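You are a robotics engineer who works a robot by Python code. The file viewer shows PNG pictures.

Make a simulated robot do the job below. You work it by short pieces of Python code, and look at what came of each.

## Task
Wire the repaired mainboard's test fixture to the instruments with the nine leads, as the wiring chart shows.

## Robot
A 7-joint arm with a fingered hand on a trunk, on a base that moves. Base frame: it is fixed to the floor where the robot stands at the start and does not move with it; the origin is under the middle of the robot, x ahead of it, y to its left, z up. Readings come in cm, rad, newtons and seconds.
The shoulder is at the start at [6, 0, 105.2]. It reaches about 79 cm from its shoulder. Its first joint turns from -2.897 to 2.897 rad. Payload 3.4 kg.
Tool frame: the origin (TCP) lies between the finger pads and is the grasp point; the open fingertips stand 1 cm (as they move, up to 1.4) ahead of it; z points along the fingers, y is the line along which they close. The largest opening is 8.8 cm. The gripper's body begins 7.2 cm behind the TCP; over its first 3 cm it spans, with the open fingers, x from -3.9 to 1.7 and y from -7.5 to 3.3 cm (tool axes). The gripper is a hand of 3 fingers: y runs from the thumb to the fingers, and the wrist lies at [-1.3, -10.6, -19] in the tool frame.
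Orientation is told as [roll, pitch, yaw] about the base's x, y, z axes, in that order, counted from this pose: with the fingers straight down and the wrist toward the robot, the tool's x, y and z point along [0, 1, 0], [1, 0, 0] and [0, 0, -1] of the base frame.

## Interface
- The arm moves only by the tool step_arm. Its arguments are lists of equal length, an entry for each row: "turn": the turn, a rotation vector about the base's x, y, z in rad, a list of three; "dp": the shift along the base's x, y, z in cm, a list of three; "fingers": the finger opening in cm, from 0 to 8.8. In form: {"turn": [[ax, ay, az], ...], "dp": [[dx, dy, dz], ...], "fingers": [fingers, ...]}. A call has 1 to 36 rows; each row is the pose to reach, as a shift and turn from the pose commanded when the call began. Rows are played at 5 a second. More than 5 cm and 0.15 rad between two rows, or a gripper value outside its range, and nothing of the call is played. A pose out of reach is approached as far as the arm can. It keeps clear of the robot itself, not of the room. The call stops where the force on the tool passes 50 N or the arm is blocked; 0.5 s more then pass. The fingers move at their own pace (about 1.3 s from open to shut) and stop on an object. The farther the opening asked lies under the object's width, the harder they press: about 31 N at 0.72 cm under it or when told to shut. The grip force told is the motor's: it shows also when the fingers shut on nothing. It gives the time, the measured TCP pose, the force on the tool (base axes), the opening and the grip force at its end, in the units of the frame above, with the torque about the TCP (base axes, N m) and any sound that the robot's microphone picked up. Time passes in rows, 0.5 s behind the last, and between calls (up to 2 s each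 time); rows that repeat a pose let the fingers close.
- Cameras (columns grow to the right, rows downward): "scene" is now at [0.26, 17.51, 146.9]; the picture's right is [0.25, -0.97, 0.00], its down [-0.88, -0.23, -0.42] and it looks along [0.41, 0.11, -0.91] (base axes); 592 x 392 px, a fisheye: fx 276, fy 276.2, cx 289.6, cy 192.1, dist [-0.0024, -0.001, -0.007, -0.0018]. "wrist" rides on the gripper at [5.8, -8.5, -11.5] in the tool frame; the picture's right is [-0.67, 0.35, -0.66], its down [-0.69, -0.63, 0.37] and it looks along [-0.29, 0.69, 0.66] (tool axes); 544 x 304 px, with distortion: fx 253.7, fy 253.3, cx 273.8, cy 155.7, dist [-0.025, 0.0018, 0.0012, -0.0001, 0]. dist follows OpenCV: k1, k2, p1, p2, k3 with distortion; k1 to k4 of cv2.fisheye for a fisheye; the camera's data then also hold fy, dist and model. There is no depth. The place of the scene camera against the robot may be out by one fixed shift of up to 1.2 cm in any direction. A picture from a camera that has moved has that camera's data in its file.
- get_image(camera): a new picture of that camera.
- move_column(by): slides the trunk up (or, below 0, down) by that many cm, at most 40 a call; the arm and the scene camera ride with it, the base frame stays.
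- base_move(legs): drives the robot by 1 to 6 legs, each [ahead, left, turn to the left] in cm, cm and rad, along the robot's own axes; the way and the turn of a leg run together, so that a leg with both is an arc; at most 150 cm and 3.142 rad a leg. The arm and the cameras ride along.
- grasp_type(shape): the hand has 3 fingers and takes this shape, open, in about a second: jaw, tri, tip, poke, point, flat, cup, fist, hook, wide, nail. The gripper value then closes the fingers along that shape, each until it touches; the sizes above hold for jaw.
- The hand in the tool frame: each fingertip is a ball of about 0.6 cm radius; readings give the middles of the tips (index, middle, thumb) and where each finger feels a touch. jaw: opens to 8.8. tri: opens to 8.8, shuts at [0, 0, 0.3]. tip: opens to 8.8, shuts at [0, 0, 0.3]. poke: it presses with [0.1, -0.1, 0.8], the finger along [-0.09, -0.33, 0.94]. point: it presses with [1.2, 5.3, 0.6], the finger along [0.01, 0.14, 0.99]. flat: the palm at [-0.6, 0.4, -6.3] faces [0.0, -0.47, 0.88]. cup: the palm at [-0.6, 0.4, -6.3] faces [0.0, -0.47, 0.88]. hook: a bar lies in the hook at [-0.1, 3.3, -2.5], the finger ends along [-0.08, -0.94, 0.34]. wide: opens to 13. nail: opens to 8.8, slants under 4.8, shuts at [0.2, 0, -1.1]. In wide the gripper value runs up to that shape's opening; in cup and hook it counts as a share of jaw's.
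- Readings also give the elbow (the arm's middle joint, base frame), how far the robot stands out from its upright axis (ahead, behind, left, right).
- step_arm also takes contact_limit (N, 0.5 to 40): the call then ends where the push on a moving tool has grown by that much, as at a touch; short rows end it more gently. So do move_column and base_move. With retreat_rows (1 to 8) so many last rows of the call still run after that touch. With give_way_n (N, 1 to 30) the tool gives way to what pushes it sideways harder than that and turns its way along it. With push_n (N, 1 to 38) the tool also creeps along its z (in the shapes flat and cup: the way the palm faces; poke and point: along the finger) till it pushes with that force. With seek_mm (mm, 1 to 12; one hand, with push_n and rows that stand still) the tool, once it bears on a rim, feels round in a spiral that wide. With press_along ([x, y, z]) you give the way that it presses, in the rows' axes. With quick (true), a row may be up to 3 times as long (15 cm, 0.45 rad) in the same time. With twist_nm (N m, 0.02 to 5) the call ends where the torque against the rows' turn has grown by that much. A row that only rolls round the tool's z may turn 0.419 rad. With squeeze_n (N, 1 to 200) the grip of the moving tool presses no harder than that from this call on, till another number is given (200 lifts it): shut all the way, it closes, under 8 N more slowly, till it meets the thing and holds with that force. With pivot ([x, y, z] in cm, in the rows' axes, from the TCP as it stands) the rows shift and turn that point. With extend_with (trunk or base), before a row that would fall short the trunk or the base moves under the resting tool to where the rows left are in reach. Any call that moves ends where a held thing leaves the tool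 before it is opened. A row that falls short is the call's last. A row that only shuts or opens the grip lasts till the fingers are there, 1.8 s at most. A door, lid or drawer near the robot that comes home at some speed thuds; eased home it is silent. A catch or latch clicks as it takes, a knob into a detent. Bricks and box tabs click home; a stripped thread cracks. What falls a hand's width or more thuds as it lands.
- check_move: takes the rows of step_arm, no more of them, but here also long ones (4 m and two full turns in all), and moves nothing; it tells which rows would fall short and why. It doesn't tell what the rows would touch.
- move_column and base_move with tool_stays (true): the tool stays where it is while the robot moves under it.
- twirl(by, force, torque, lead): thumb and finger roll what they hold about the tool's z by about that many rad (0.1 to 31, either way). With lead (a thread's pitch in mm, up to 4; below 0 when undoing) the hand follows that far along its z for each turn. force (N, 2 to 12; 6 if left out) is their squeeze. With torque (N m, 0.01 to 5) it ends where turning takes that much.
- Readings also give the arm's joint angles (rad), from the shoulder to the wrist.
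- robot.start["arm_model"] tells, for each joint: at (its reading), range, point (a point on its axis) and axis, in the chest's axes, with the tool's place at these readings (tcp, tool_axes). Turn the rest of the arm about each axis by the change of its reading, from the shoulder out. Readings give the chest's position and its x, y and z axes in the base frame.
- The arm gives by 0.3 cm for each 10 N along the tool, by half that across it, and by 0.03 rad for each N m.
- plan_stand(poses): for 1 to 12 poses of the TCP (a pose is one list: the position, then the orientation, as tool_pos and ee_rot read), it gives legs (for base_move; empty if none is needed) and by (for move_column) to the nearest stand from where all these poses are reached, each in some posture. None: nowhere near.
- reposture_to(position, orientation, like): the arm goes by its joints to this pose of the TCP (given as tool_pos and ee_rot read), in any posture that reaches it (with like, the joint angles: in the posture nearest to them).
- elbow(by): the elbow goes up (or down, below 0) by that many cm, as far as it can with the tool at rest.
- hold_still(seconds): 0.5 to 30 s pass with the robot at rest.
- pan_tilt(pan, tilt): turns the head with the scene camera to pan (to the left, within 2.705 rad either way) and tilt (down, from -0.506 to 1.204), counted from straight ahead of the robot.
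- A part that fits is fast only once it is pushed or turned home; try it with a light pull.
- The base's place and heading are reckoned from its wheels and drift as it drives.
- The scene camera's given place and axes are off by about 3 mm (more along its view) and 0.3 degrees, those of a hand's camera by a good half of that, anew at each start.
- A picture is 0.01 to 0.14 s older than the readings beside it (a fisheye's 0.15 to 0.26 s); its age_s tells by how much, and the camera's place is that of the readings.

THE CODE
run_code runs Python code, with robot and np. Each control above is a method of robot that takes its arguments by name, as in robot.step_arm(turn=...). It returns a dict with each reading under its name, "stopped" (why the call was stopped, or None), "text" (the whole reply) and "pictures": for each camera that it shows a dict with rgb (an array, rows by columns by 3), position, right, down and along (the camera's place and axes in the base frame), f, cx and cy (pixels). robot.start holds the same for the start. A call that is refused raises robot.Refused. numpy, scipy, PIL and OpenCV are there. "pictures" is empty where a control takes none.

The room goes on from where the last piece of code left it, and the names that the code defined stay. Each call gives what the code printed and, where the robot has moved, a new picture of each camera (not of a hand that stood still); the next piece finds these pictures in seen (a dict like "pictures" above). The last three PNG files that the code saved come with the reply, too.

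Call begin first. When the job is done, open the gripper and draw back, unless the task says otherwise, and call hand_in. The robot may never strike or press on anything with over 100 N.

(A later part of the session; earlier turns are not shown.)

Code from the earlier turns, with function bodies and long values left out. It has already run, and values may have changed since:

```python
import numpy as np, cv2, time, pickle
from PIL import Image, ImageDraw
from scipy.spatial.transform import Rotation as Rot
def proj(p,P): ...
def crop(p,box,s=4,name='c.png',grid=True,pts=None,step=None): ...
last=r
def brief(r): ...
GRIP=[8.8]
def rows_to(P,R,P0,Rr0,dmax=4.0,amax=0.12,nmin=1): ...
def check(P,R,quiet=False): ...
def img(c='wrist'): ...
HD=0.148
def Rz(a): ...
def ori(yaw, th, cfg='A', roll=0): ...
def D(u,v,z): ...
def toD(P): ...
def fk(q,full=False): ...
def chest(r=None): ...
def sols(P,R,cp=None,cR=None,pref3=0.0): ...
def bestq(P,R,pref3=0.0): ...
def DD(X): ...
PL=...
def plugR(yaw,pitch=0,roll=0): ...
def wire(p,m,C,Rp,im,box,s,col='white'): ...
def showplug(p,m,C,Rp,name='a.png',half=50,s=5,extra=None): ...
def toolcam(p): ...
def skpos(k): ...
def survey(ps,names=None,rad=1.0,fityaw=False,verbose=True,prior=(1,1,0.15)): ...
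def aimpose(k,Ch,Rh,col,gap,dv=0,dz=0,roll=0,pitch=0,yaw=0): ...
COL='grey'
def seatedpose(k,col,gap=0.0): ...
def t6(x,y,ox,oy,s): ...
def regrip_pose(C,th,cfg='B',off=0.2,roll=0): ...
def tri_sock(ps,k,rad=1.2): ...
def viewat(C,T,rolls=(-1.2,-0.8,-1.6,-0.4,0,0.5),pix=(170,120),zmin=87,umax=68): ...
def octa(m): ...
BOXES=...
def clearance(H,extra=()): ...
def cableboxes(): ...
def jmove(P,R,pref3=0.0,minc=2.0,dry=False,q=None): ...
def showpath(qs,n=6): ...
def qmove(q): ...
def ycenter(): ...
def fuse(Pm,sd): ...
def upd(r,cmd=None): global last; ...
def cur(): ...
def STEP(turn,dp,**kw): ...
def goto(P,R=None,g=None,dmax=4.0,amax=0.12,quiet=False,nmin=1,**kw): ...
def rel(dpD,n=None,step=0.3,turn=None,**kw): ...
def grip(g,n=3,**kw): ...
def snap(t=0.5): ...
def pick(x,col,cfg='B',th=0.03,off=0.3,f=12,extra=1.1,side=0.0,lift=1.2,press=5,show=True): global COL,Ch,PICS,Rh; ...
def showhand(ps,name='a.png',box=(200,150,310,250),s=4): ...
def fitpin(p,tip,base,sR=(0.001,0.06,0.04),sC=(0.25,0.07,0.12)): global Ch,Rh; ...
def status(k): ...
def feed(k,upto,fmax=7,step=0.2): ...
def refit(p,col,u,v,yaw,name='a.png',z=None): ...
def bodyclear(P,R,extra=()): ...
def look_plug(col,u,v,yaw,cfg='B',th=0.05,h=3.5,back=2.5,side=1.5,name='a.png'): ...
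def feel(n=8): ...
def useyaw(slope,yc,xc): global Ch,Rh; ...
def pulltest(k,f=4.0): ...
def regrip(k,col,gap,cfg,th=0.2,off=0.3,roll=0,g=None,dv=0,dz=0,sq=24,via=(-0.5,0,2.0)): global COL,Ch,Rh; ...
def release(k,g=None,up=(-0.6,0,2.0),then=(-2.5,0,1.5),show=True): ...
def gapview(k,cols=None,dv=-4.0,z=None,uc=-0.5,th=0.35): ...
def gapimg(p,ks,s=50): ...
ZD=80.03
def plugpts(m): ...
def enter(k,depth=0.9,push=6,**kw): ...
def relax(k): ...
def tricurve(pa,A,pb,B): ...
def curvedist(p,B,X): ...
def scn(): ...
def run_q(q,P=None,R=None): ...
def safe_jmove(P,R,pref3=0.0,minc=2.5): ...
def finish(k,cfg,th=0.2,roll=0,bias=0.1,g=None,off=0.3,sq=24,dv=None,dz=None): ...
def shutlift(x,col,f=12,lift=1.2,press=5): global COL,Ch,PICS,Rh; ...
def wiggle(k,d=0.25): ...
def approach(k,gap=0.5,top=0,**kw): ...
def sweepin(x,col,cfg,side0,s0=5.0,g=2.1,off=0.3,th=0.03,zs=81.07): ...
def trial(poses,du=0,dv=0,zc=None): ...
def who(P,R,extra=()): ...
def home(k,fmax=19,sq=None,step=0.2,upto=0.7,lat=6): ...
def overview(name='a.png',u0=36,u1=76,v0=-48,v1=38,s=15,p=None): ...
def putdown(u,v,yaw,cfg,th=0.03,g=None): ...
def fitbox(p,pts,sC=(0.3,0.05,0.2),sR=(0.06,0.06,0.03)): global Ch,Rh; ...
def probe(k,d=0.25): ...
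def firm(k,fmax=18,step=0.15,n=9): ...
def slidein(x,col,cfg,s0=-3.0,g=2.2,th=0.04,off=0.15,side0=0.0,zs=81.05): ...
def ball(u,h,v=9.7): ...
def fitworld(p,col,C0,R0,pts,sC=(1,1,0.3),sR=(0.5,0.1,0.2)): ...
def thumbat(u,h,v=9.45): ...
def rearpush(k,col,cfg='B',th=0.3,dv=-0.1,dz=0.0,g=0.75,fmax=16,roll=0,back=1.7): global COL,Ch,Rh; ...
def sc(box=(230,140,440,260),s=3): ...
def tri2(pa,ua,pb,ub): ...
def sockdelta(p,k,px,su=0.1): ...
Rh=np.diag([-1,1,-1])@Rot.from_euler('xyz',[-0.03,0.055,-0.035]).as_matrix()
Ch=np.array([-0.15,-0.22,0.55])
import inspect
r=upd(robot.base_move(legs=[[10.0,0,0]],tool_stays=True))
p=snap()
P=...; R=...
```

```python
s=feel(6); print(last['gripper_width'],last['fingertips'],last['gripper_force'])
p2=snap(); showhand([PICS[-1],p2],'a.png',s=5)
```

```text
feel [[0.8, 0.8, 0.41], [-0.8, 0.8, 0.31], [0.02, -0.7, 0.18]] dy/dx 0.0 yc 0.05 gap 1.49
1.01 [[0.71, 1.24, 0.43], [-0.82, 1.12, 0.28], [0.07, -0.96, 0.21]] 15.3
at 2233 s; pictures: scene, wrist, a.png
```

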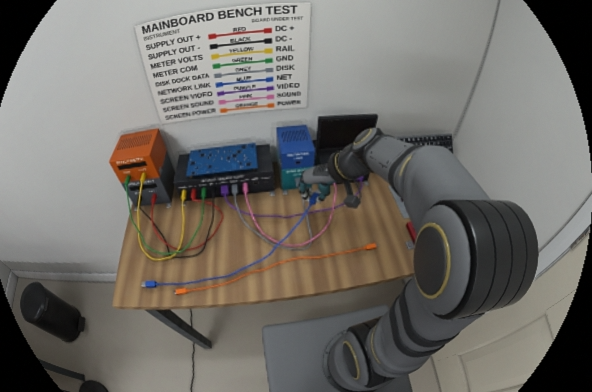

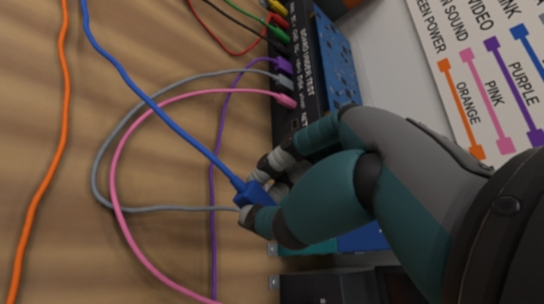

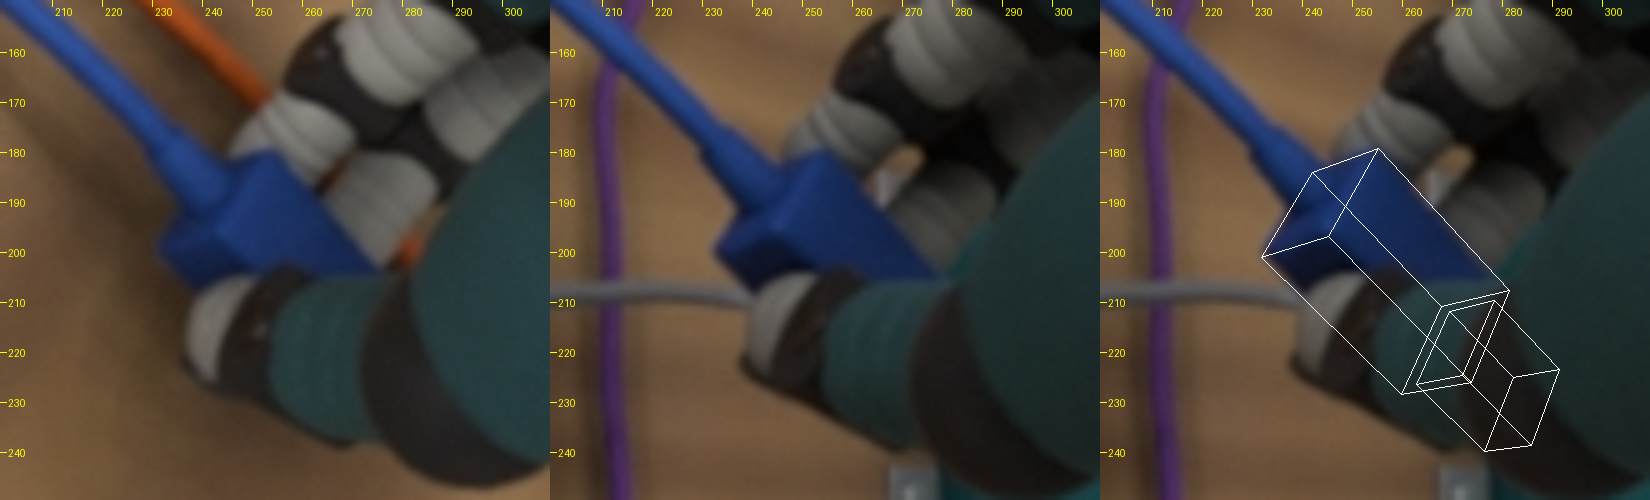

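```python
fitbox(p2,dict(blu=(254,179.5),bru=(245.3,195.5),brd=(232.7,200)),sC=(0.2,0.04,0.1),sR=(0.04,0.04,0.02)); useyaw(*s[:3])
sockdelta(p2,'NET',(293.8,124.0))
k='LINK'
P,R=aimpose(k,Ch,Rh,COL,2.5); goto(P,R,dmax=1.0,amax=0.07,contact_limit=5); p=snap(); print(last['gripper_width'],last.get('touch'),last['fingertips'])
status(k)
im=crop(p,(170,120,390,304),5,None,pts=[proj(p,DD(skpos(k)))[0] for k in ('LINK','DATA')])
wire(p,PL['grey'],*seatedpose('DATA','grey'),im,np.array((170,120,390,304)),5); wire(toolcam(p),PL[COL],Ch,Rh,im,np.array((170,120,390,304)),5); im.save('a.png')
```

```text
shift [ 0.016  0.018 -0.01 ] turn deg [-1.172 -0.687 -0.361] res [ 0.9 -0.9 -0.1  0.5 -0.9  0.6]
Ch [-0.088  0.034  0.379] tip [-2.779  0.007  0.599]
tip in tool [-2.779  0.052  0.599]
socket delta [0.001 0.14  0.002]
at [ 66.64 -19.66  91.13] q [-0.005, 0.503, -0.201, 1.503, 0.806, 1.306, -2.056] F [-0.5  0.4 -0.4] w 0.96
0.96 [[0.66, 0.78, 0.33], [-0.78, 0.8, 0.2], [-0.14, -0.76, 0.24]] [[0.63, 1.02, 0.37], [-0.82, 1.12, 0.28], [-0.11, -1.06, 0.18]]
  in,left,up [-2.51  0.24  0.21] F [-0.3 -0.1 -0.1] T [ 0.03  0.04 -0.01] w 0.96 touch [[0.66, 0.78, 0.33], [-0.78, 0.8, 0.2], [-0.14, -0.76, 0.24]]
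at 2237 s; pictures: scene, wrist, a.png
```

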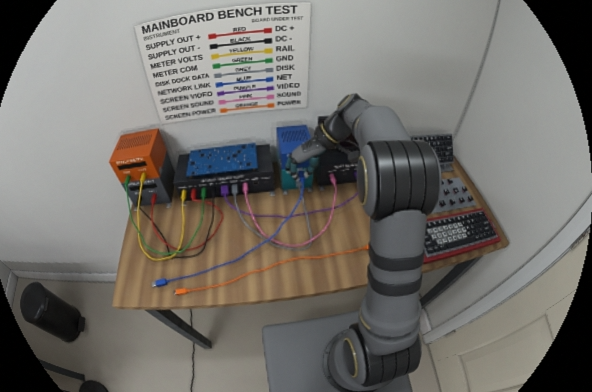

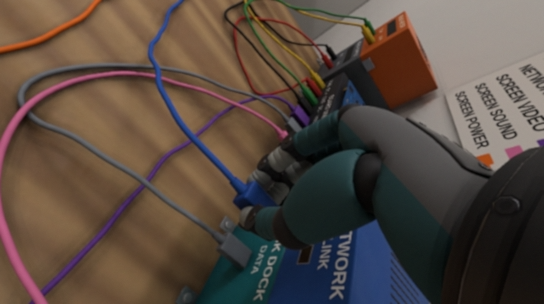

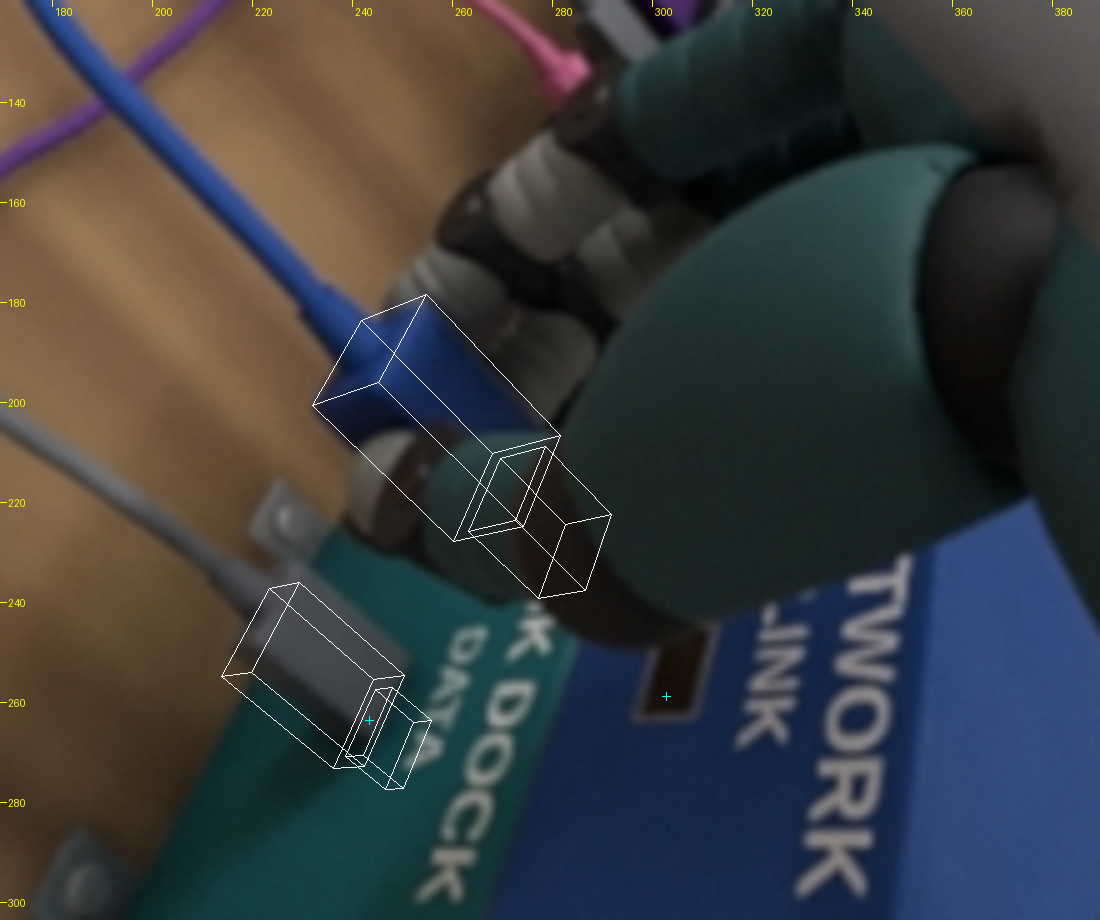

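```python
k='LINK'
p=approach(k,gap=0.5,dv=0.1,dz=-0.05)
t,F=feed(k,0.6,fmax=6,step=0.2)
p=snap(); im=crop(p,(200,150,350,304),5,None,pts=[proj(p,DD(skpos(k)))[0]]); wire(toolcam(p),PL[COL],Ch,Rh,im,np.array((200,150,350,304)),5); im.save('a.png')
```

```text
in,left,up [-0.41  0.14 -0.06] F [-0.6  0.  -0.2] T [ 0.01 -0.03  0.01] w 0.96 touch [[0.7, 0.78, 0.34], [-0.82, 0.8, 0.24], [0.06, -0.75, 0.22]]  
  in,left,up [-0.25  0.15 -0.07] F [ 0.3 -0.1 -0.3] T [-0.02  0.02  0.01] w 0.96 touch [[0.71, 0.84, 0.33], [-0.84, 0.77, 0.39], [-0.03, -0.69, 0.19]]  
  in,left,up [-0.06  0.16 -0.07] F [-0.3 -0.5  0.4] T [ 0.01 -0.    0.  ] w 0.96 touch [[0.72, 0.88, 0.32], [-0.84, 0.78, 0.27], [-0.01, -0.74, 0.14]]  
  in,left,up [ 0.13  0.13 -0.06] F [-0.3  0.2  0.2] T [ 0.03 -0.01  0.02] w 0.96 touch [[0.81, 0.84, 0.26], [-0.78, 0.78, 0.32], [-0.11, -0.71, 0.23]]  
  in,left,up [ 0.27  0.1  -0.05] F [-1.2  0.4  0.6] T [ 0.   -0.04 -0.02] w 0.96 touch [[0.72, 0.75, 0.34], [-0.81, 0.76, 0.34], [-0.12, -0.76, 0.15]]  
  in,left,up [ 0.37  0.16 -0.01] F [-3.6 -0.3  1.1] T [-0.02 -0.03  0.04] w 0.96 touch [[0.7, 0.82, 0.31], [-0.77, 0.81, 0.26], [-0.06, -0.69, 0.16]]  
  in,left,up [0.57 0.13 0.09] F [-3.3  0.2  1.4] T [-0.   -0.01  0.02] w 0.96 touch [[0.72, 0.78, 0.35], [-0.82, 0.9, 0.32], [-0.05, -0.69, 0.19]]  
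  in,left,up [0.72 0.08 0.06] F [-6.8  0.4  1. ] T [0.02 0.03 0.01] w 0.96 touch [[0.67, 0.79, 0.29], [-0.85, 0.77, 0.29], [-0.02, -0.75, 0.21]]
at 2248 s; pictures: scene, wrist, a.png
```

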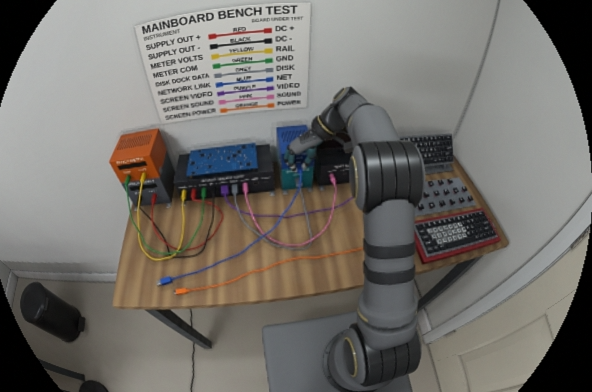

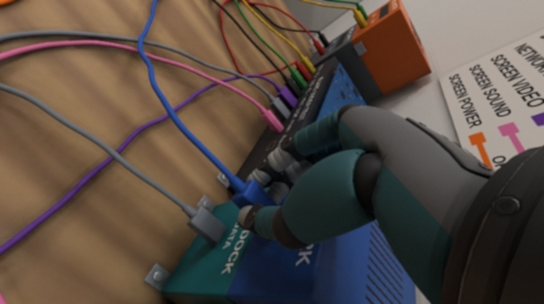

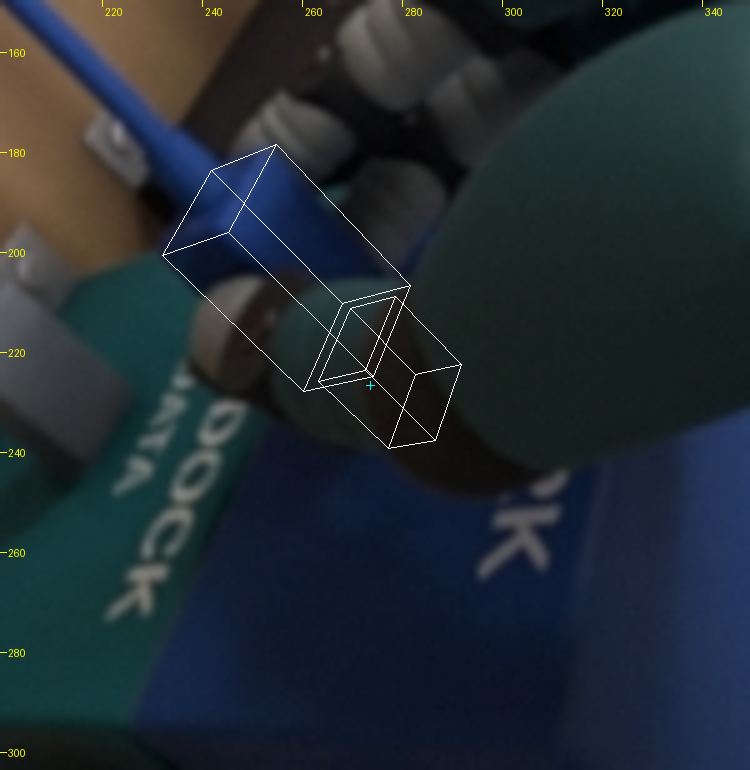

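```python
h=home(k,fmax=20,sq=24,step=0.15)
p=snap(); im=crop(p,(200,150,350,304),5,None,pts=[proj(p,DD(skpos(k)))[0]]); wire(toolcam(p),PL[COL],Ch,Rh,im,np.array((200,150,350,304)),5); im.save('a.png')
```

```text
in,left,up [0.75 0.08 0.06] F [-5.4  1.   0.2] T [-0.01 -0.01  0.01] w 0.89 touch [[0.59, 0.93, 0.4], [-0.66, 0.87, 0.35], [0.0, -0.76, 0.22]]  
  in,left,up [0.94 0.16 0.01] F [-7.8  1.8  0.1] T [ 0.    0.03 -0.03] w 0.88 touch [[0.56, 0.91, 0.36], [-0.59, 0.82, 0.23], [0.1, -0.74, 0.22]]  
  in,left,up [0.97 0.18 0.02] F [-10.    1.   -0.5] T [0.03 0.05 0.01] w 0.88 touch [[0.66, 0.91, 0.42], [-0.59, 0.75, 0.3], [0.11, -0.68, 0.18]]  
  in,left,up [1.03 0.15 0.03] F [-10.9   1.6   1.3] T [0.   0.07 0.05] w 0.88 touch [[0.71, 0.92, 0.44], [-0.64, 0.76, 0.31], [0.1, -0.69, 0.19]]  
  in,left,up [1.07 0.15 0.04] F [-13.5   1.1   1. ] T [ 0.03  0.05 -0.02] w 0.89 touch [[0.7, 0.82, 0.4], [-0.57, 0.86, 0.24], [0.16, -0.68, 0.2]]  
  in,left,up [1.21 0.24 0.04] F [-10.9  -0.3   0.7] T [0.06 0.04 0.04] w 0.88 touch [[0.78, 0.92, 0.39], [-0.64, 0.81, 0.31], [0.07, -0.75, 0.2]]  
  in,left,up [1.42 0.2  0.05] F [-11.9   0.1   0.9] T [0.   0.02 0.  ] w 0.89 touch [[0.61, 0.86, 0.41], [-0.69, 0.84, 0.27], [0.13, -0.63, 0.22]] snap 
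SNAP grip 24.0
at 2253 s; pictures: scene, wrist, a.png
```

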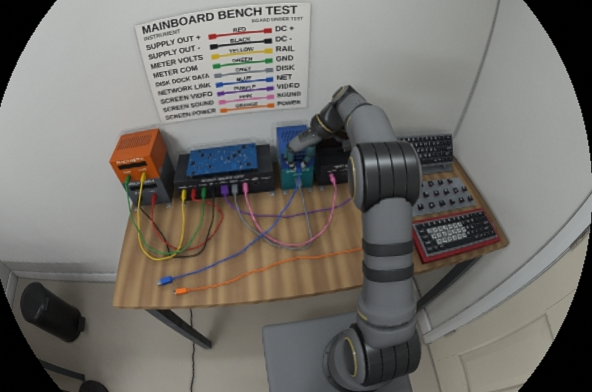

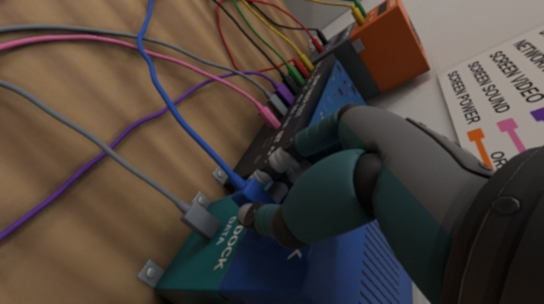

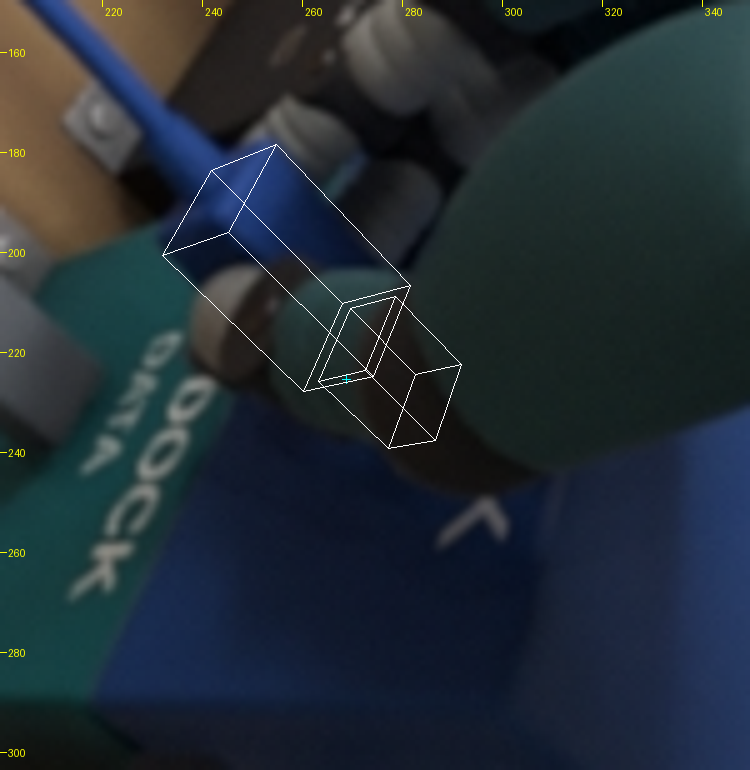

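```python
firm(k,fmax=17,step=0.12,n=4); print('pull'); pulltest(k,4.0); relax(k)
p=release(k)
overview('b.png')
```

```text
in,left,up [1.46 0.19 0.09] F [-13.8  -0.3   0.6] T [-0.01  0.05  0.03] w 0.86 touch [[0.54, 0.91, 0.34], [-0.76, 0.78, 0.3], [-0.05, -0.77, 0.24]]  
  in,left,up [1.53 0.12 0.04] F [-17.7  -1.    0.5] T [-0.01  0.04  0.03] w 0.86 touch [[0.67, 0.79, 0.41], [-0.77, 0.77, 0.25], [-0.11, -0.65, 0.17]]  
pull
  in,left,up [1.15 0.08 0.02] F [5.6 0.4 2.7] T [ 0.02 -0.03 -0.05] w 0.83 touch [[0.63, 0.81, 0.18], [-0.83, 0.82, 0.27], [-0.12, -0.74, 0.24]]  
  in,left,up [1.32 0.08 0.05] F [0.4 0.6 2. ] T [ 0.01 -0.04  0.08] w 0.81 touch [[0.58, 0.75, 0.39], [-0.77, 0.84, 0.32], [0.0, -0.68, 0.2]]  
  in,left,up [1.31 0.08 0.07] F [-0.1  0.3  0.5] T [ 0.01 -0.02  0.02] w 2.23 touch None
at 2266 s; pictures: scene, wrist, a.png, b.png
```

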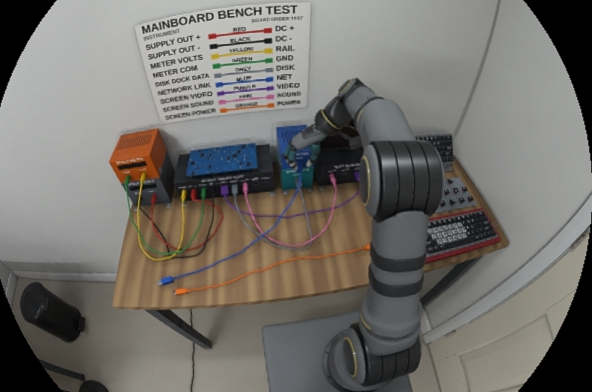

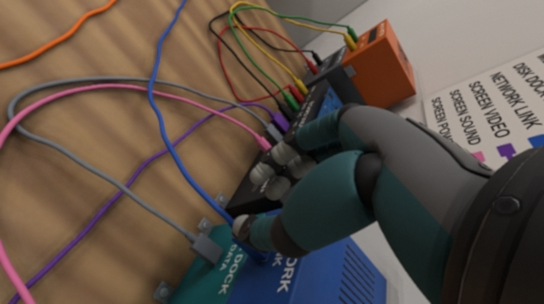

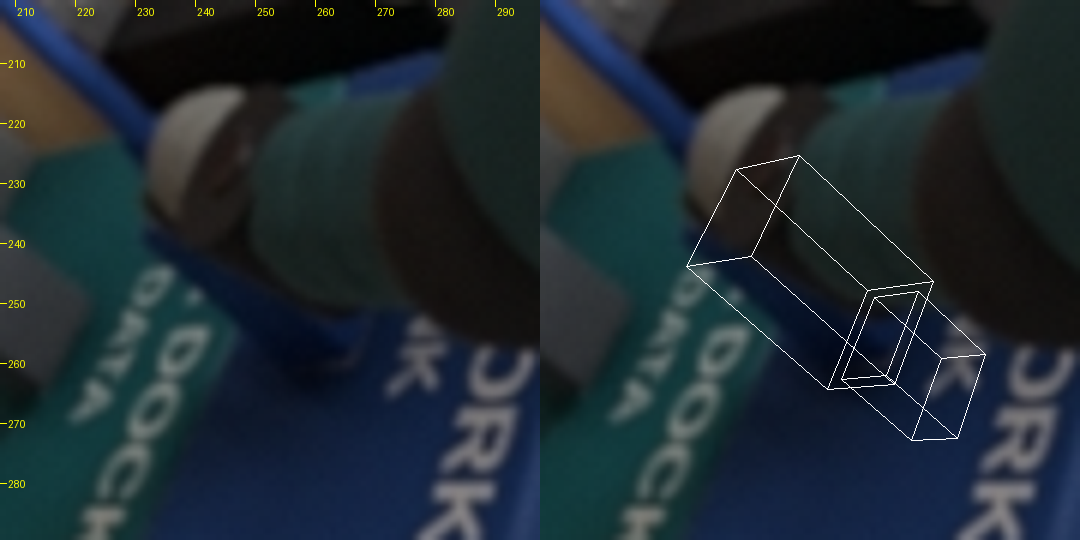

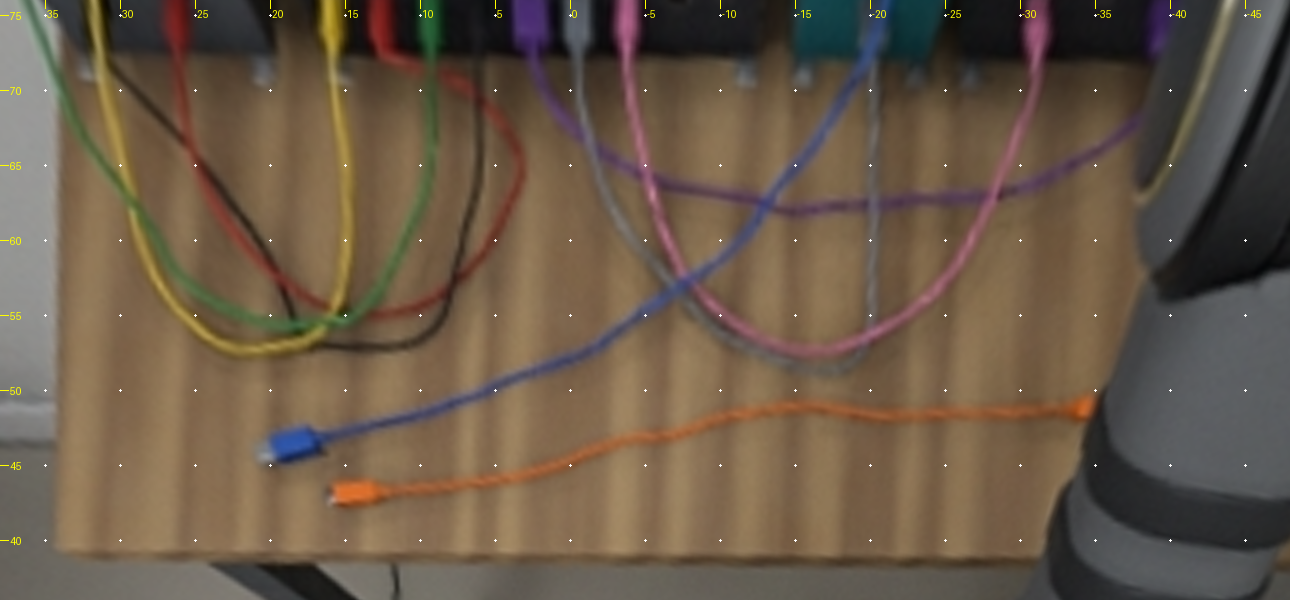

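```python
r=rel([-6,0,4],step=1.5,contact_limit=5)
Rpk=ori(1.8,0.1,'B'); Ppk=D(46.4,18.5,81)
Ch0=np.array([0.1,0.03,0.39]); Rh0=ori(0,0.1,'B').T@plugR(0)
Pn,Rn=aimpose('NET',Ch0,Rh0,'blue',-1.4)
mid=(D(55,8,90),ori(1.0,0.1,'B'))
for zc in (86,90,94,98):
    print(zc,trial([(Ppk,Rpk),mid,(Pn,Rn)],zc=zc))
print(who(Pn,Rn)); print(bodyclear(Pn,Rn))
```

```text
86 [(0.83, 0.77), (0.64, 1.36), (0.22, 1.79)]
90 [(0.77, 0.67), (0.74, 1.27), (0.34, 1.67)]
94 [(0.73, 0.57), (0.83, 1.17), (0.43, 1.57)]
98 [(0.71, 0.46), (0.87, 1.08), (0.52, 1.49)]
[(0.2, 2, [1.7, -7.5, -7.2], [71.6, -0.1, 92.2], 0.5), (0.2, 2, [1.7, 3.3, -7.2], [71.6, -10.9, 92.2], 0.5), (3.3, 2, [5.8, -8.5, -11.5], [75.3, 0.8, 96.8], 2.0)]
0.17906636978346768
at 2269 s; pictures: scene, wrist
```

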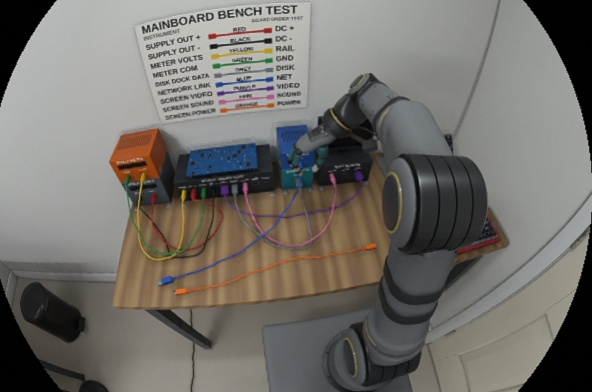

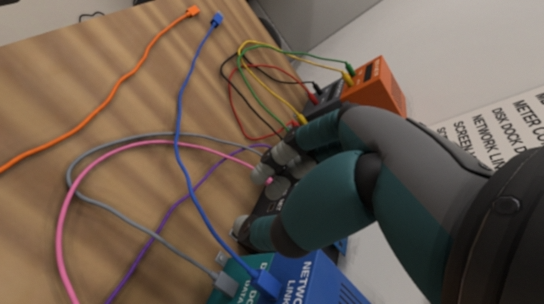

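```python
print(BOXES)
R1=ori(-0.8,0.1,'A'); goto(D(54,-10,98),R1,g=2.5,dmax=3)
r=upd(robot.move_column(by=-4,tool_stays=True))
R2=ori(1.8,0.05,'B'); goto(D(46,12,92),R2,dmax=3)
x,p=look_plug('blue',46.4,18.5,1.8,'B')
```

```text
[((39.5, -95, 60), (90, 33.5, 82)), ((72, 19, 80), (90, 32.4, 99.6)), ((71.8, -13.2, 80), (90, 16, 91.5)), ((71.6, -24.3, 80), (90, -15, 94.7)), ((71.4, -42.3, 80), (90, -25.8, 88.7)), ((75.8, -42.8, 80), (90, -25.5, 102)), ((82, -120, 0), (120, 120, 250)), ((39.5, -95, 80), (90, -46.5, 86)), ((68, -95, 80), (90, -46.5, 95))]
at [53.83 -9.95 98.07] q [-0.138, -0.342, 0.122, 2.246, 0.45, 0.654, -0.815] F [ 0.6 -0.4  0.5] w 2.49
at [46.03 12.16 92.05] q [0.674, -0.408, 1.599, 1.918, -0.014, 0.705, 0.829] F [-0.2  0.6 -1.2] w 2.49
clear 9.0
fit [46.356 17.653  1.846] 0.082 [1.08, -0.468, 2.119, 1.911, -0.173, 0.541, 1.094]
at 2279 s; pictures: scene, wrist, a.png
```

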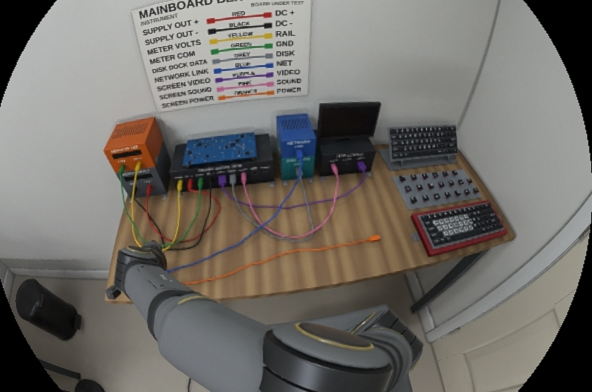

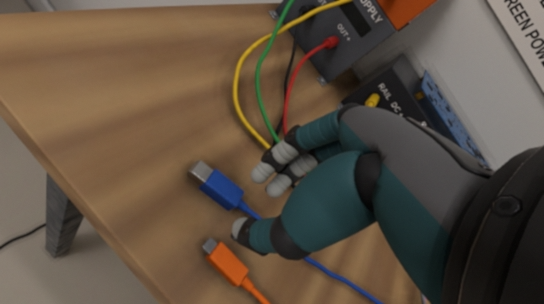

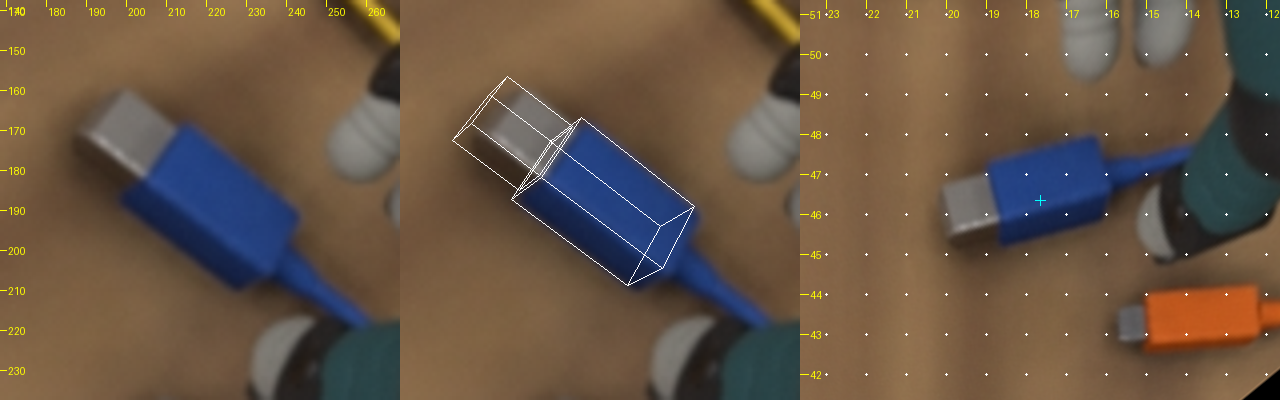

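```python
PL['blue']['TL']=1.2
C,Rp=fitworld(p,'blue',D(x[0],x[1],ZD+0.6),plugR(x[2]),dict(fru=(213,167.5),flu=(204.3,181),fld=(198,187),bru=(243.5,191),bld=(228,210),tru=(199.5,159.5),tlu=(190.5,170.5)),sC=(0.5,0.5,0.1),sR=(0.1,0.05,0.2))
cD=toD(C); yaw=np.arctan2(*(Rp[:,0]@Rz(HD))[[1,0]]); print(cD,yaw)
showplug(p,PL['blue'],C,Rp,'b.png')
```

```text
shift [ 0.082 -0.091 -0.03 ] turn deg [ 0.857  3.804 -2.695] res [ 2.   0.   0.2  0.5 -0.2  1.   0.  -1.  -1.   0.  -0.3 -0.4 -0.7 -0.3]
[46.424 17.551 80.6  ] 1.7992329133307625
at 2279 s; pictures: b.png
```

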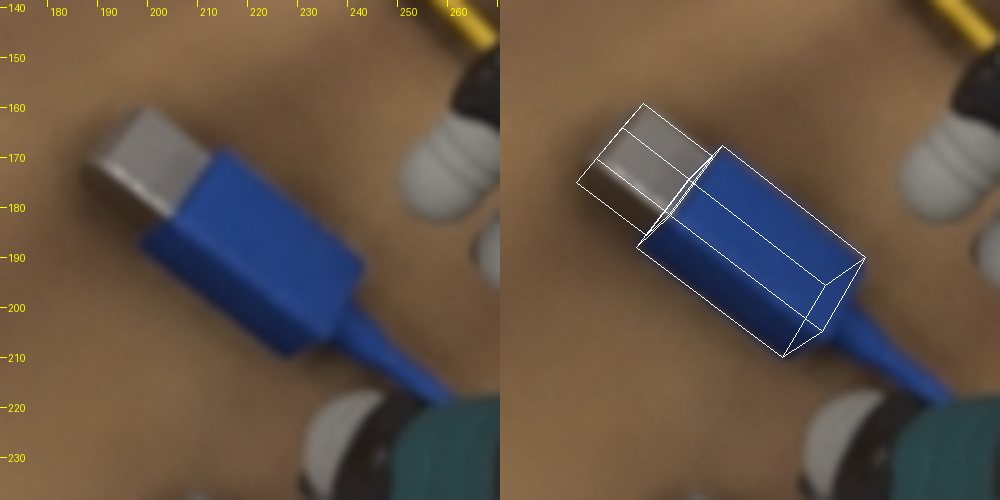

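```python
x=np.array([46.4,17.58,1.82])
pc=pick(x,'blue','B',th=0.1,off=0.2,f=15,extra=1.0,side=-0.1,press=3)
s=feel(6)
```

```text
t 2281.4 pos [57.69, 28.2, 82.45] rot [0.099, -0.001, 0.399] F [0.2, 0.3, -0.5] T [0.01, 0.03, -0.02] w 2.45 gf 0.0 stop None
    joint angles: [1.197, -0.525, 2.211, 1.883, -0.091, 0.44, 1.042]
    joints allow a turn about the tool's z of: [0.0, -0.349]
    stops so far: 1
down: z 81.06 None True
pressed z 80.99 [0.54, 0.41, 2.19] [None, [-1.1, 1.65, 0.86], None]
shut w 1.02 15.2 [1.26, 0.23, 4.12] [[0.7, 0.78, 0.33], [-0.77, 0.81, 0.39], [-0.05, -0.69, 0.19]] [[0.73, 1.11, 0.27], [-0.71, 1.03, 0.35], [0.07, -1.14, 0.15]]
by desk fit [0.267 0.084 0.405]
lifted w 1.08 15.0 [[0.72, 0.79, 0.3], [-0.91, 0.66, 0.3], [-0.01, -0.82, 0.12]] [[0.73, 1.11, 0.27], [-0.78, 1.06, 0.35], [-0.09, -1.11, 0.21]] None
feel [[0.72, 0.75, 0.3], [-0.76, 0.74, 0.28], [-0.09, -0.77, 0.23]] dy/dx 0.004 yc -0.01 gap 1.51
at 2293 s; pictures: scene, wrist, a.png
```

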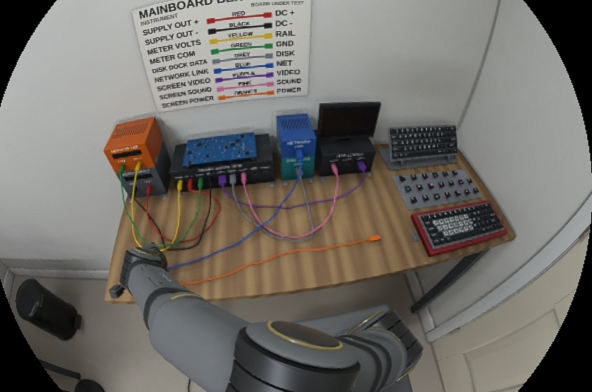

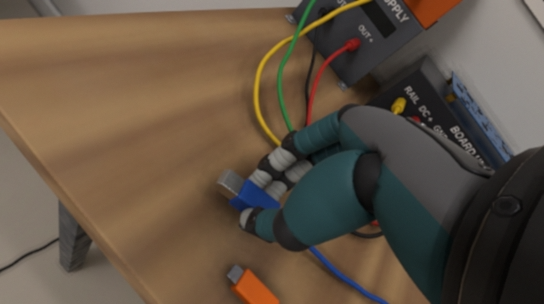

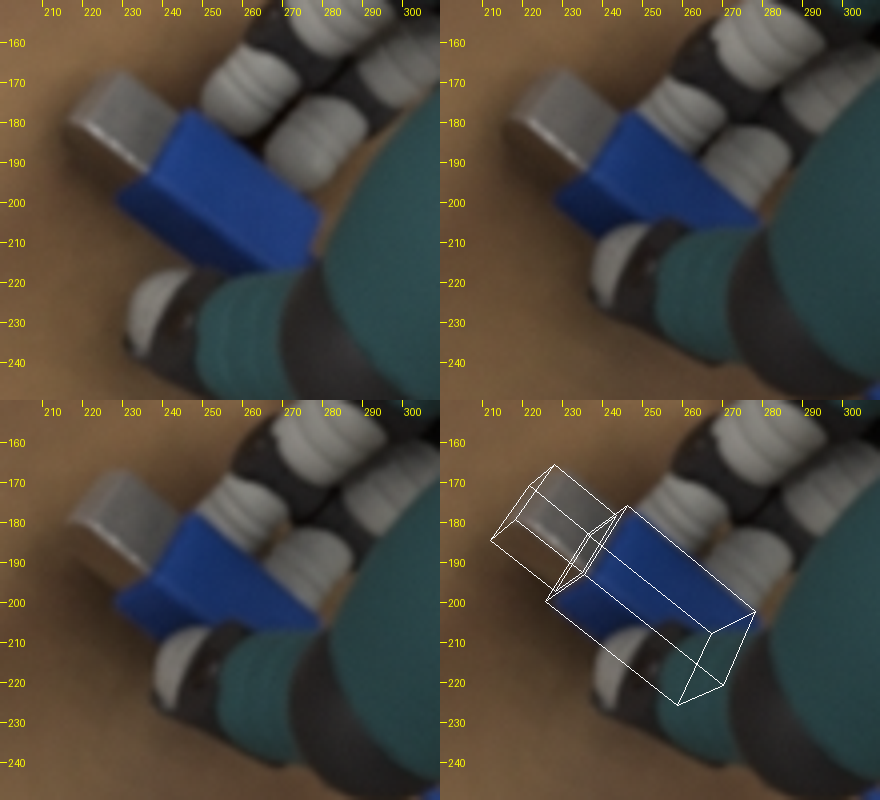

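```python
fitbox(pc,dict(fru=(248,177.5),flu=(237,194),fld=(228,200.5),tru=(229.5,166.5),tlu=(219,180))); useyaw(*s[:3])
def checkpath(W):
    P0,R0=cur(); dp=[];tn=[]; Pa,Ra=P0,R0
    for P,R in W:
        d,t=rows_to(P,R,Pa,Ra,dmax=6,amax=0.25)
        for di,ti in zip(d,t):
            dp.append((Pa+np.array(di)-P0).tolist()); tn.append(Rot.from_matrix(Rot.from_rotvec(ti).as_matrix()@Ra@R0.T).as_rotvec().tolist())
        Pa,Ra=P,R
    c=robot.check_move(turn=tn,dp=dp,fingers=[GRIP[0]]*len(dp)); print(len(dp),c['text']); return c
W=[(D(47,16,88),ori(1.75,0.1,'B')),(D(52,7,91),ori(1.2,0.1,'B')),(D(60,-3,92),ori(0.5,0.1,'B')),(D(65,-7.7,90),ori(0,0.1,'B')),aimpose('NET',Ch,Rh,COL,0.8,dz=3),aimpose('NET',Ch,Rh,COL,-1.2)]
checkpath(W); print(last['text'])
```

```text
shift [-0.107  0.003 -0.042] turn deg [-1.107  1.499 -0.858] res [-0.1 -0.8 -0.1  0.1 -0.5  0.3  0.1  0.1  0.6  0.3]
Ch [ 0.159 -0.027  0.363] tip [2.64  0.018 0.672]
tip in tool [ 2.64  -0.     0.672]
12 every row is in reach
fingertips at the last pose, as now bent (base frame): [[86.0, 5.8, 84.6], [84.6, 5.6, 84.4], [84.7, 7.9, 84.6]]
t: 2293.0
tool_pos: [57.68, 27.99, 82.0]
ee_rot: [0.099, -0.003, 0.399]
contact_force: [0.2, 1.1, -0.8]
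mean force: [0.18, -0.08, 0.36]
ft_torque: [0.0, 0.01, 0.02]
gripper_width: 1.12
gripper_force: 15.1
shape: tri
fingertips: [[0.73, 1.11, 0.27], [-0.74, 1.07, 0.29], [-0.15, -1.1, 0.17]]
touch: [[0.71, 0.69, 0.4], [-0.79, 0.74, 0.27], [-0.07, -0.72, 0.22]]
joint angles: [1.19, -0.534, 2.206, 1.89, -0.079, 0.431, 1.037]
elbow: [34.09, -2.09, 115.69]
trunk travel left (down, up): [-41.7, 17.3]
robot x, y, heading: [33.32, -17.41, 0.146]
stands out: [35.4, 26.3, 44.9, 26.8]
chest position: [33.1, -17.25, 94.36]
chest axes: [[0.9895, 0.1443, 0.0007], [-0.1443, 0.9895, -0.0012], [-0.0009, 0.0011, 1.0]]
head pan, tilt: [-0.152, 0.852]
stops so far: 1
at 2293 s; pictures: scene, wrist
```

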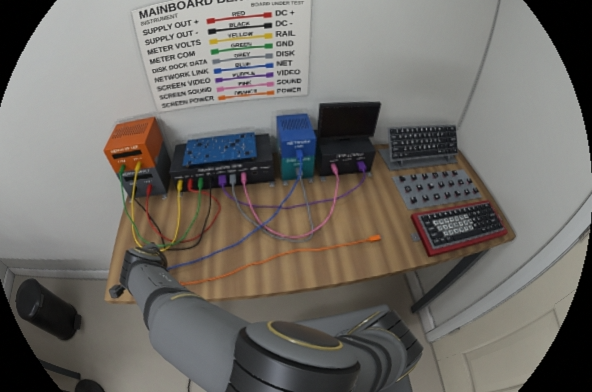

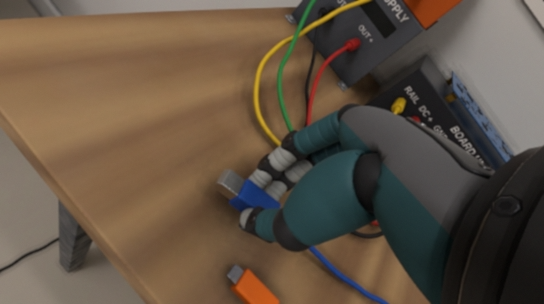

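```python
grip(0.0,2,squeeze_n=17)
for P,R in W[:4]:
    goto(P,R,dmax=1.5,amax=0.09); print(last['gripper_width'],last['gripper_force'],last.get('touch'))
    if last['gripper_width']>1.3 or not last.get('touch'): break
p=snap(); showhand([p],'a.png',s=5); overview('b.png')
```

```text
at [46.93 15.94 87.96] q [1.061, -0.431, 2.049, 1.845, -0.136, 0.616, 1.068] F [0.6 0.  0.7] w 1.08
1.08 17.1 [[0.69, 0.7, 0.29], [-0.92, 0.78, 0.3], [-0.05, -0.73, 0.16]]
at [52.04  6.78 90.91] q [0.981, -0.456, 1.777, 1.857, -0.169, 0.876, 1.381] F [-0.   0.6  0.2] w 1.06
1.06 16.9 [[0.68, 0.74, 0.36], [-0.53, 0.73, 0.25], [-0.12, -0.91, 0.23]]
t 2298.2 pos [65.2, 17.93, 91.04] rot [0.107, -0.003, -0.26] F [0.5, 0.2, -0.6] T [-0.01, -0.03, 0.02] w 1.07 gf 17.1 stop stopped in row 3: the arm was blocked (arm near the robot's body); the commanded pose is now the measured one
    touch: [[0.68, 0.74, 0.37], [-0.55, 0.79, 0.29], [0.03, -0.8, 0.22]]
    joint angles: [1.0, -0.476, 1.775, 1.847, -0.154, 0.895, 1.389]
    joints allow a turn about the tool's z of: [0.0, -0.873]
    stops so far: 2
    stopped in row 3: the arm was blocked (arm near the robot's body); the commanded pose is now the measured one
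Traceback (most recent call last):
  File "code269", line 3, in <module>
    goto(P,R,dmax=1.5,amax=0.09); print(last['gripper_width'],last['gripper_force'],last.get('touch'))
    ~~~~^^^^^^^^^^^^^^^^^^^^^^^^
  File "code56", line 33, in goto
    if r['stopped'] or np.linalg.norm(np.array(r['tool_pos'])-P)>0.7: brief(r); raise RuntimeError('goto: '+str(r['stopped']))
                                                                                ^^^^^^^^^^^^^^^^^^^^^^^^^^^^^^^^^^^^^^^^^^^^^^
RuntimeError: goto: stopped in row 3: the arm was blocked (arm near the robot's body); the commanded pose is now the measured one
at 2298 s; pictures: scene, wrist
```

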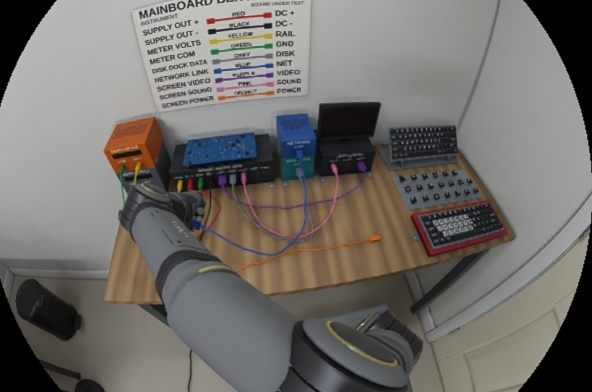

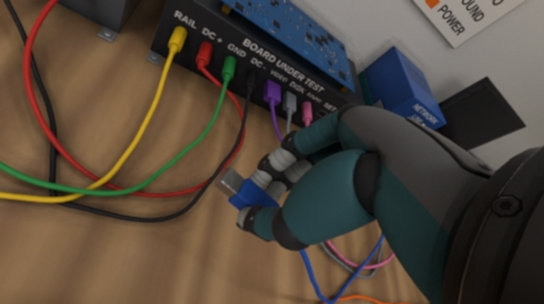

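```python
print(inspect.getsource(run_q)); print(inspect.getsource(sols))
P,R=cur(); print(toD(np.array(last['elbow'])))
for pr in (1.5,1.0,0.5,0,-0.5):
    print(pr,np.round(bestq(P,R,pr),2))
Pn,Rn=aimpose('NET',Ch,Rh,COL,-1.2)
for pr in (1.0,0.5,0,-0.5):
    print(pr,np.round(bestq(Pn,Rn,pr),2))
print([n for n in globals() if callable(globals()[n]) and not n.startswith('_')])
```

```text
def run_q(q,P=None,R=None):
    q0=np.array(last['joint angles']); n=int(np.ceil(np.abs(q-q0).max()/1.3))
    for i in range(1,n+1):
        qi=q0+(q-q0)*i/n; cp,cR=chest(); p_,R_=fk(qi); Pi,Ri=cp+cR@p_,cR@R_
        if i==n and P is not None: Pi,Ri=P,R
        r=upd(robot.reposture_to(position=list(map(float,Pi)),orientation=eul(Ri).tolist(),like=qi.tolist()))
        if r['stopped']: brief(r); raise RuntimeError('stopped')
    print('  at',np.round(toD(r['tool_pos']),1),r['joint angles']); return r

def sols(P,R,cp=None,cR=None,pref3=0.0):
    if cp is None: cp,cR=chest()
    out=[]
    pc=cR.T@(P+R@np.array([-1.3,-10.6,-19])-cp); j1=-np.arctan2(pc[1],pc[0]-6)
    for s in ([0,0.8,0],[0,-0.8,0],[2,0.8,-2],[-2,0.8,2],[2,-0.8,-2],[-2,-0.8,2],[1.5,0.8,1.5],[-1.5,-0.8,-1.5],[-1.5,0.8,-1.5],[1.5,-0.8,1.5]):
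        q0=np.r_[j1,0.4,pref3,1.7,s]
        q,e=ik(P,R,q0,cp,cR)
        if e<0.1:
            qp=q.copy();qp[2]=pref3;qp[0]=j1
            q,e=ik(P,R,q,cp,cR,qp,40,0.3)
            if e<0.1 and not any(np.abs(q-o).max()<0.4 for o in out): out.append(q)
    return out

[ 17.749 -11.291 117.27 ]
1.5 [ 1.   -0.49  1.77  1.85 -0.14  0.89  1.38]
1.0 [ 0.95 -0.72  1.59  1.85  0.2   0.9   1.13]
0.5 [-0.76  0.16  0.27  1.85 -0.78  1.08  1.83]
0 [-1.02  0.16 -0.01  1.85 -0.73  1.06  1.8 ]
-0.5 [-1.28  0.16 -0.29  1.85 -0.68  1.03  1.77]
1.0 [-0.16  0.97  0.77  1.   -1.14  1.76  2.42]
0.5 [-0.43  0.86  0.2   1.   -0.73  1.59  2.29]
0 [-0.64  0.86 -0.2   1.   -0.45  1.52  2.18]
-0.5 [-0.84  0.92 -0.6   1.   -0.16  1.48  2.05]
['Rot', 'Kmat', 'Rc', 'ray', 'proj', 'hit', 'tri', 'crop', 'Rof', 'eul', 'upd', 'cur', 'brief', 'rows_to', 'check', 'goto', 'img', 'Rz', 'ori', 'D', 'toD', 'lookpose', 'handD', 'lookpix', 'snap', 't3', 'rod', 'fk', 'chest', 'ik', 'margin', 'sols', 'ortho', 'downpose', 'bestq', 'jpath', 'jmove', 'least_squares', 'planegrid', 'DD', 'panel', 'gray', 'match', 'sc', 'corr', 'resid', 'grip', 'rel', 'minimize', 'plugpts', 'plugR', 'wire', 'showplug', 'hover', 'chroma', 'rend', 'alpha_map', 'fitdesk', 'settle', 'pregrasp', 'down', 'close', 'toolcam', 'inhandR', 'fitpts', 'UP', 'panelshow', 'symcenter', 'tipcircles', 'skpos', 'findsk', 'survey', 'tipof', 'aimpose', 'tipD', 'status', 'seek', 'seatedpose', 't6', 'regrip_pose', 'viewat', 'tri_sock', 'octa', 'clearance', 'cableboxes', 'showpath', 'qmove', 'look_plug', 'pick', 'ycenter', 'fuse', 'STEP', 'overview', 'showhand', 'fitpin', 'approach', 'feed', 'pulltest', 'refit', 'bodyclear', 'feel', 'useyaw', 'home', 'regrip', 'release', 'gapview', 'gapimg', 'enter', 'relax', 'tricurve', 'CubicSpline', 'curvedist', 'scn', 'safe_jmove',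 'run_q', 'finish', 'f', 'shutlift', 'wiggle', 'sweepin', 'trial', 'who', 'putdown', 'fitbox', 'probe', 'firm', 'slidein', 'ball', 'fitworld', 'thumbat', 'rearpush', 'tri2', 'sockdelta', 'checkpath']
at 2298 s; pictures: none, as the robot has not moved
```

```python
q0=np.array(last['joint angles']); P,R=cur(); cp,cR=chest()
P2=D(52,6,93); 
for pr in (0,-0.3):
    q1=bestq(P2,R,pr); print(np.round(q1,2))
    for s in np.linspace(0,1,9):
        p_,R_=fk(q0+(q1-q0)*s); Pi,Ri=cp+cR@p_,cR@R_
        print('  ',round(s,2),np.round(toD(Pi),1),np.round(Rot.from_matrix(Ri@R.T).as_rotvec(),2))
```

```text
[-1.02  0.12 -0.    1.82 -0.71  1.1   1.76]
   0.0 [52.5  6.  91. ] [-0.  0.  0.]
   0.12 [51.5  6.7 95.9] [ 0.08 -0.05  0.02]
   0.25 [50.9  6.6 99.3] [ 0.16 -0.06  0.03]
   0.38 [ 50.7   6.3 101. ] [ 0.21 -0.04  0.03]
   0.5 [ 50.9   5.9 101.2] [ 0.23 -0.01  0.02]
   0.62 [ 51.3   5.7 100. ] [0.21 0.02 0.01]
   0.75 [51.6  5.8 97.9] [0.17 0.04 0.  ]
   0.88 [51.9  5.9 95.3] [ 0.09  0.04 -0.  ]
   1.0 [52.  6. 93.] [ 0. -0. -0.]
[-1.18  0.12 -0.17  1.82 -0.69  1.09  1.75]
   0.0 [52.5  6.  91. ] [-0.  0.  0.]
   0.12 [51.5  6.7 96.2] [ 0.09 -0.05  0.02]
   0.25 [50.8  6.7 99.8] [ 0.17 -0.06  0.03]
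   0.38 [ 50.7   6.3 101.5] [ 0.23 -0.04  0.03]
   0.5 [ 50.9   5.9 101.5] [ 0.25 -0.    0.02]
   0.62 [ 51.3   5.7 100.1] [0.23 0.04 0.01]
   0.75 [51.7  5.8 97.8] [0.18 0.06 0.  ]
   0.88 [51.9  5.9 95.2] [ 0.09  0.05 -0.  ]
   1.0 [52.  6. 93.] [ 0. -0. -0.]
at 2298 s; pictures: none, as the robot has not moved
```

```python
q1=bestq(P2,R,0); run_q(q1,P2,R); print(last['gripper_width'],last['gripper_force'],last.get('touch'),last['stopped'])
r=upd(robot.move_column(by=3,tool_stays=True)); print(last['gripper_width'],last.get('touch'))
checkpath(W[2:])
for P,R in W[2:4]:
    goto(P,R,dmax=1.5,amax=0.09); print(last['gripper_width'],last['gripper_force'],last.get('touch'))
    if last['gripper_width']>1.3 or not last.get('touch'): break
p=snap(); showhand([p],'a.png',s=5); overview('b.png')
```

```text
at [52.   6.1 93. ] [-0.88, 0.12, 0.148, 1.824, -0.733, 1.117, 1.775]
1.06 17.2 [[0.66, 0.7, 0.25], [-0.66, 0.71, 0.31], [-0.04, -0.76, 0.29]] None
1.06 [[0.69, 0.66, 0.34], [-0.76, 0.71, 0.27], [0.0, -0.77, 0.29]]
7 every row is in reach
fingertips at the last pose, as now bent (base frame): [[86.1, 5.9, 84.6], [84.7, 5.8, 84.5], [85.0, 8.1, 84.7]]
at [60.03 -2.95 92.1 ] q [-0.766, 0.353, -0.01, 1.642, -0.674, 1.306, 2.096] F [ 0.5 -0.5 -0.2] w 1.06
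1.06 17.0 [[0.73, 0.65, 0.3], [-0.7, 0.75, 0.23], [-0.05, -0.79, 0.18]]
at [65.1  -7.68 89.85] q [-0.66, 0.635, -0.106, 1.29, -0.522, 1.529, 2.269] F [ 0.2 -1.1  0.8] w 1.07
1.07 16.7 [[0.7, 0.66, 0.33], [-0.79, 0.71, 0.23], [-0.03, -0.88, 0.13]]
at 2308 s; pictures: scene, wrist, a.png, b.png
```

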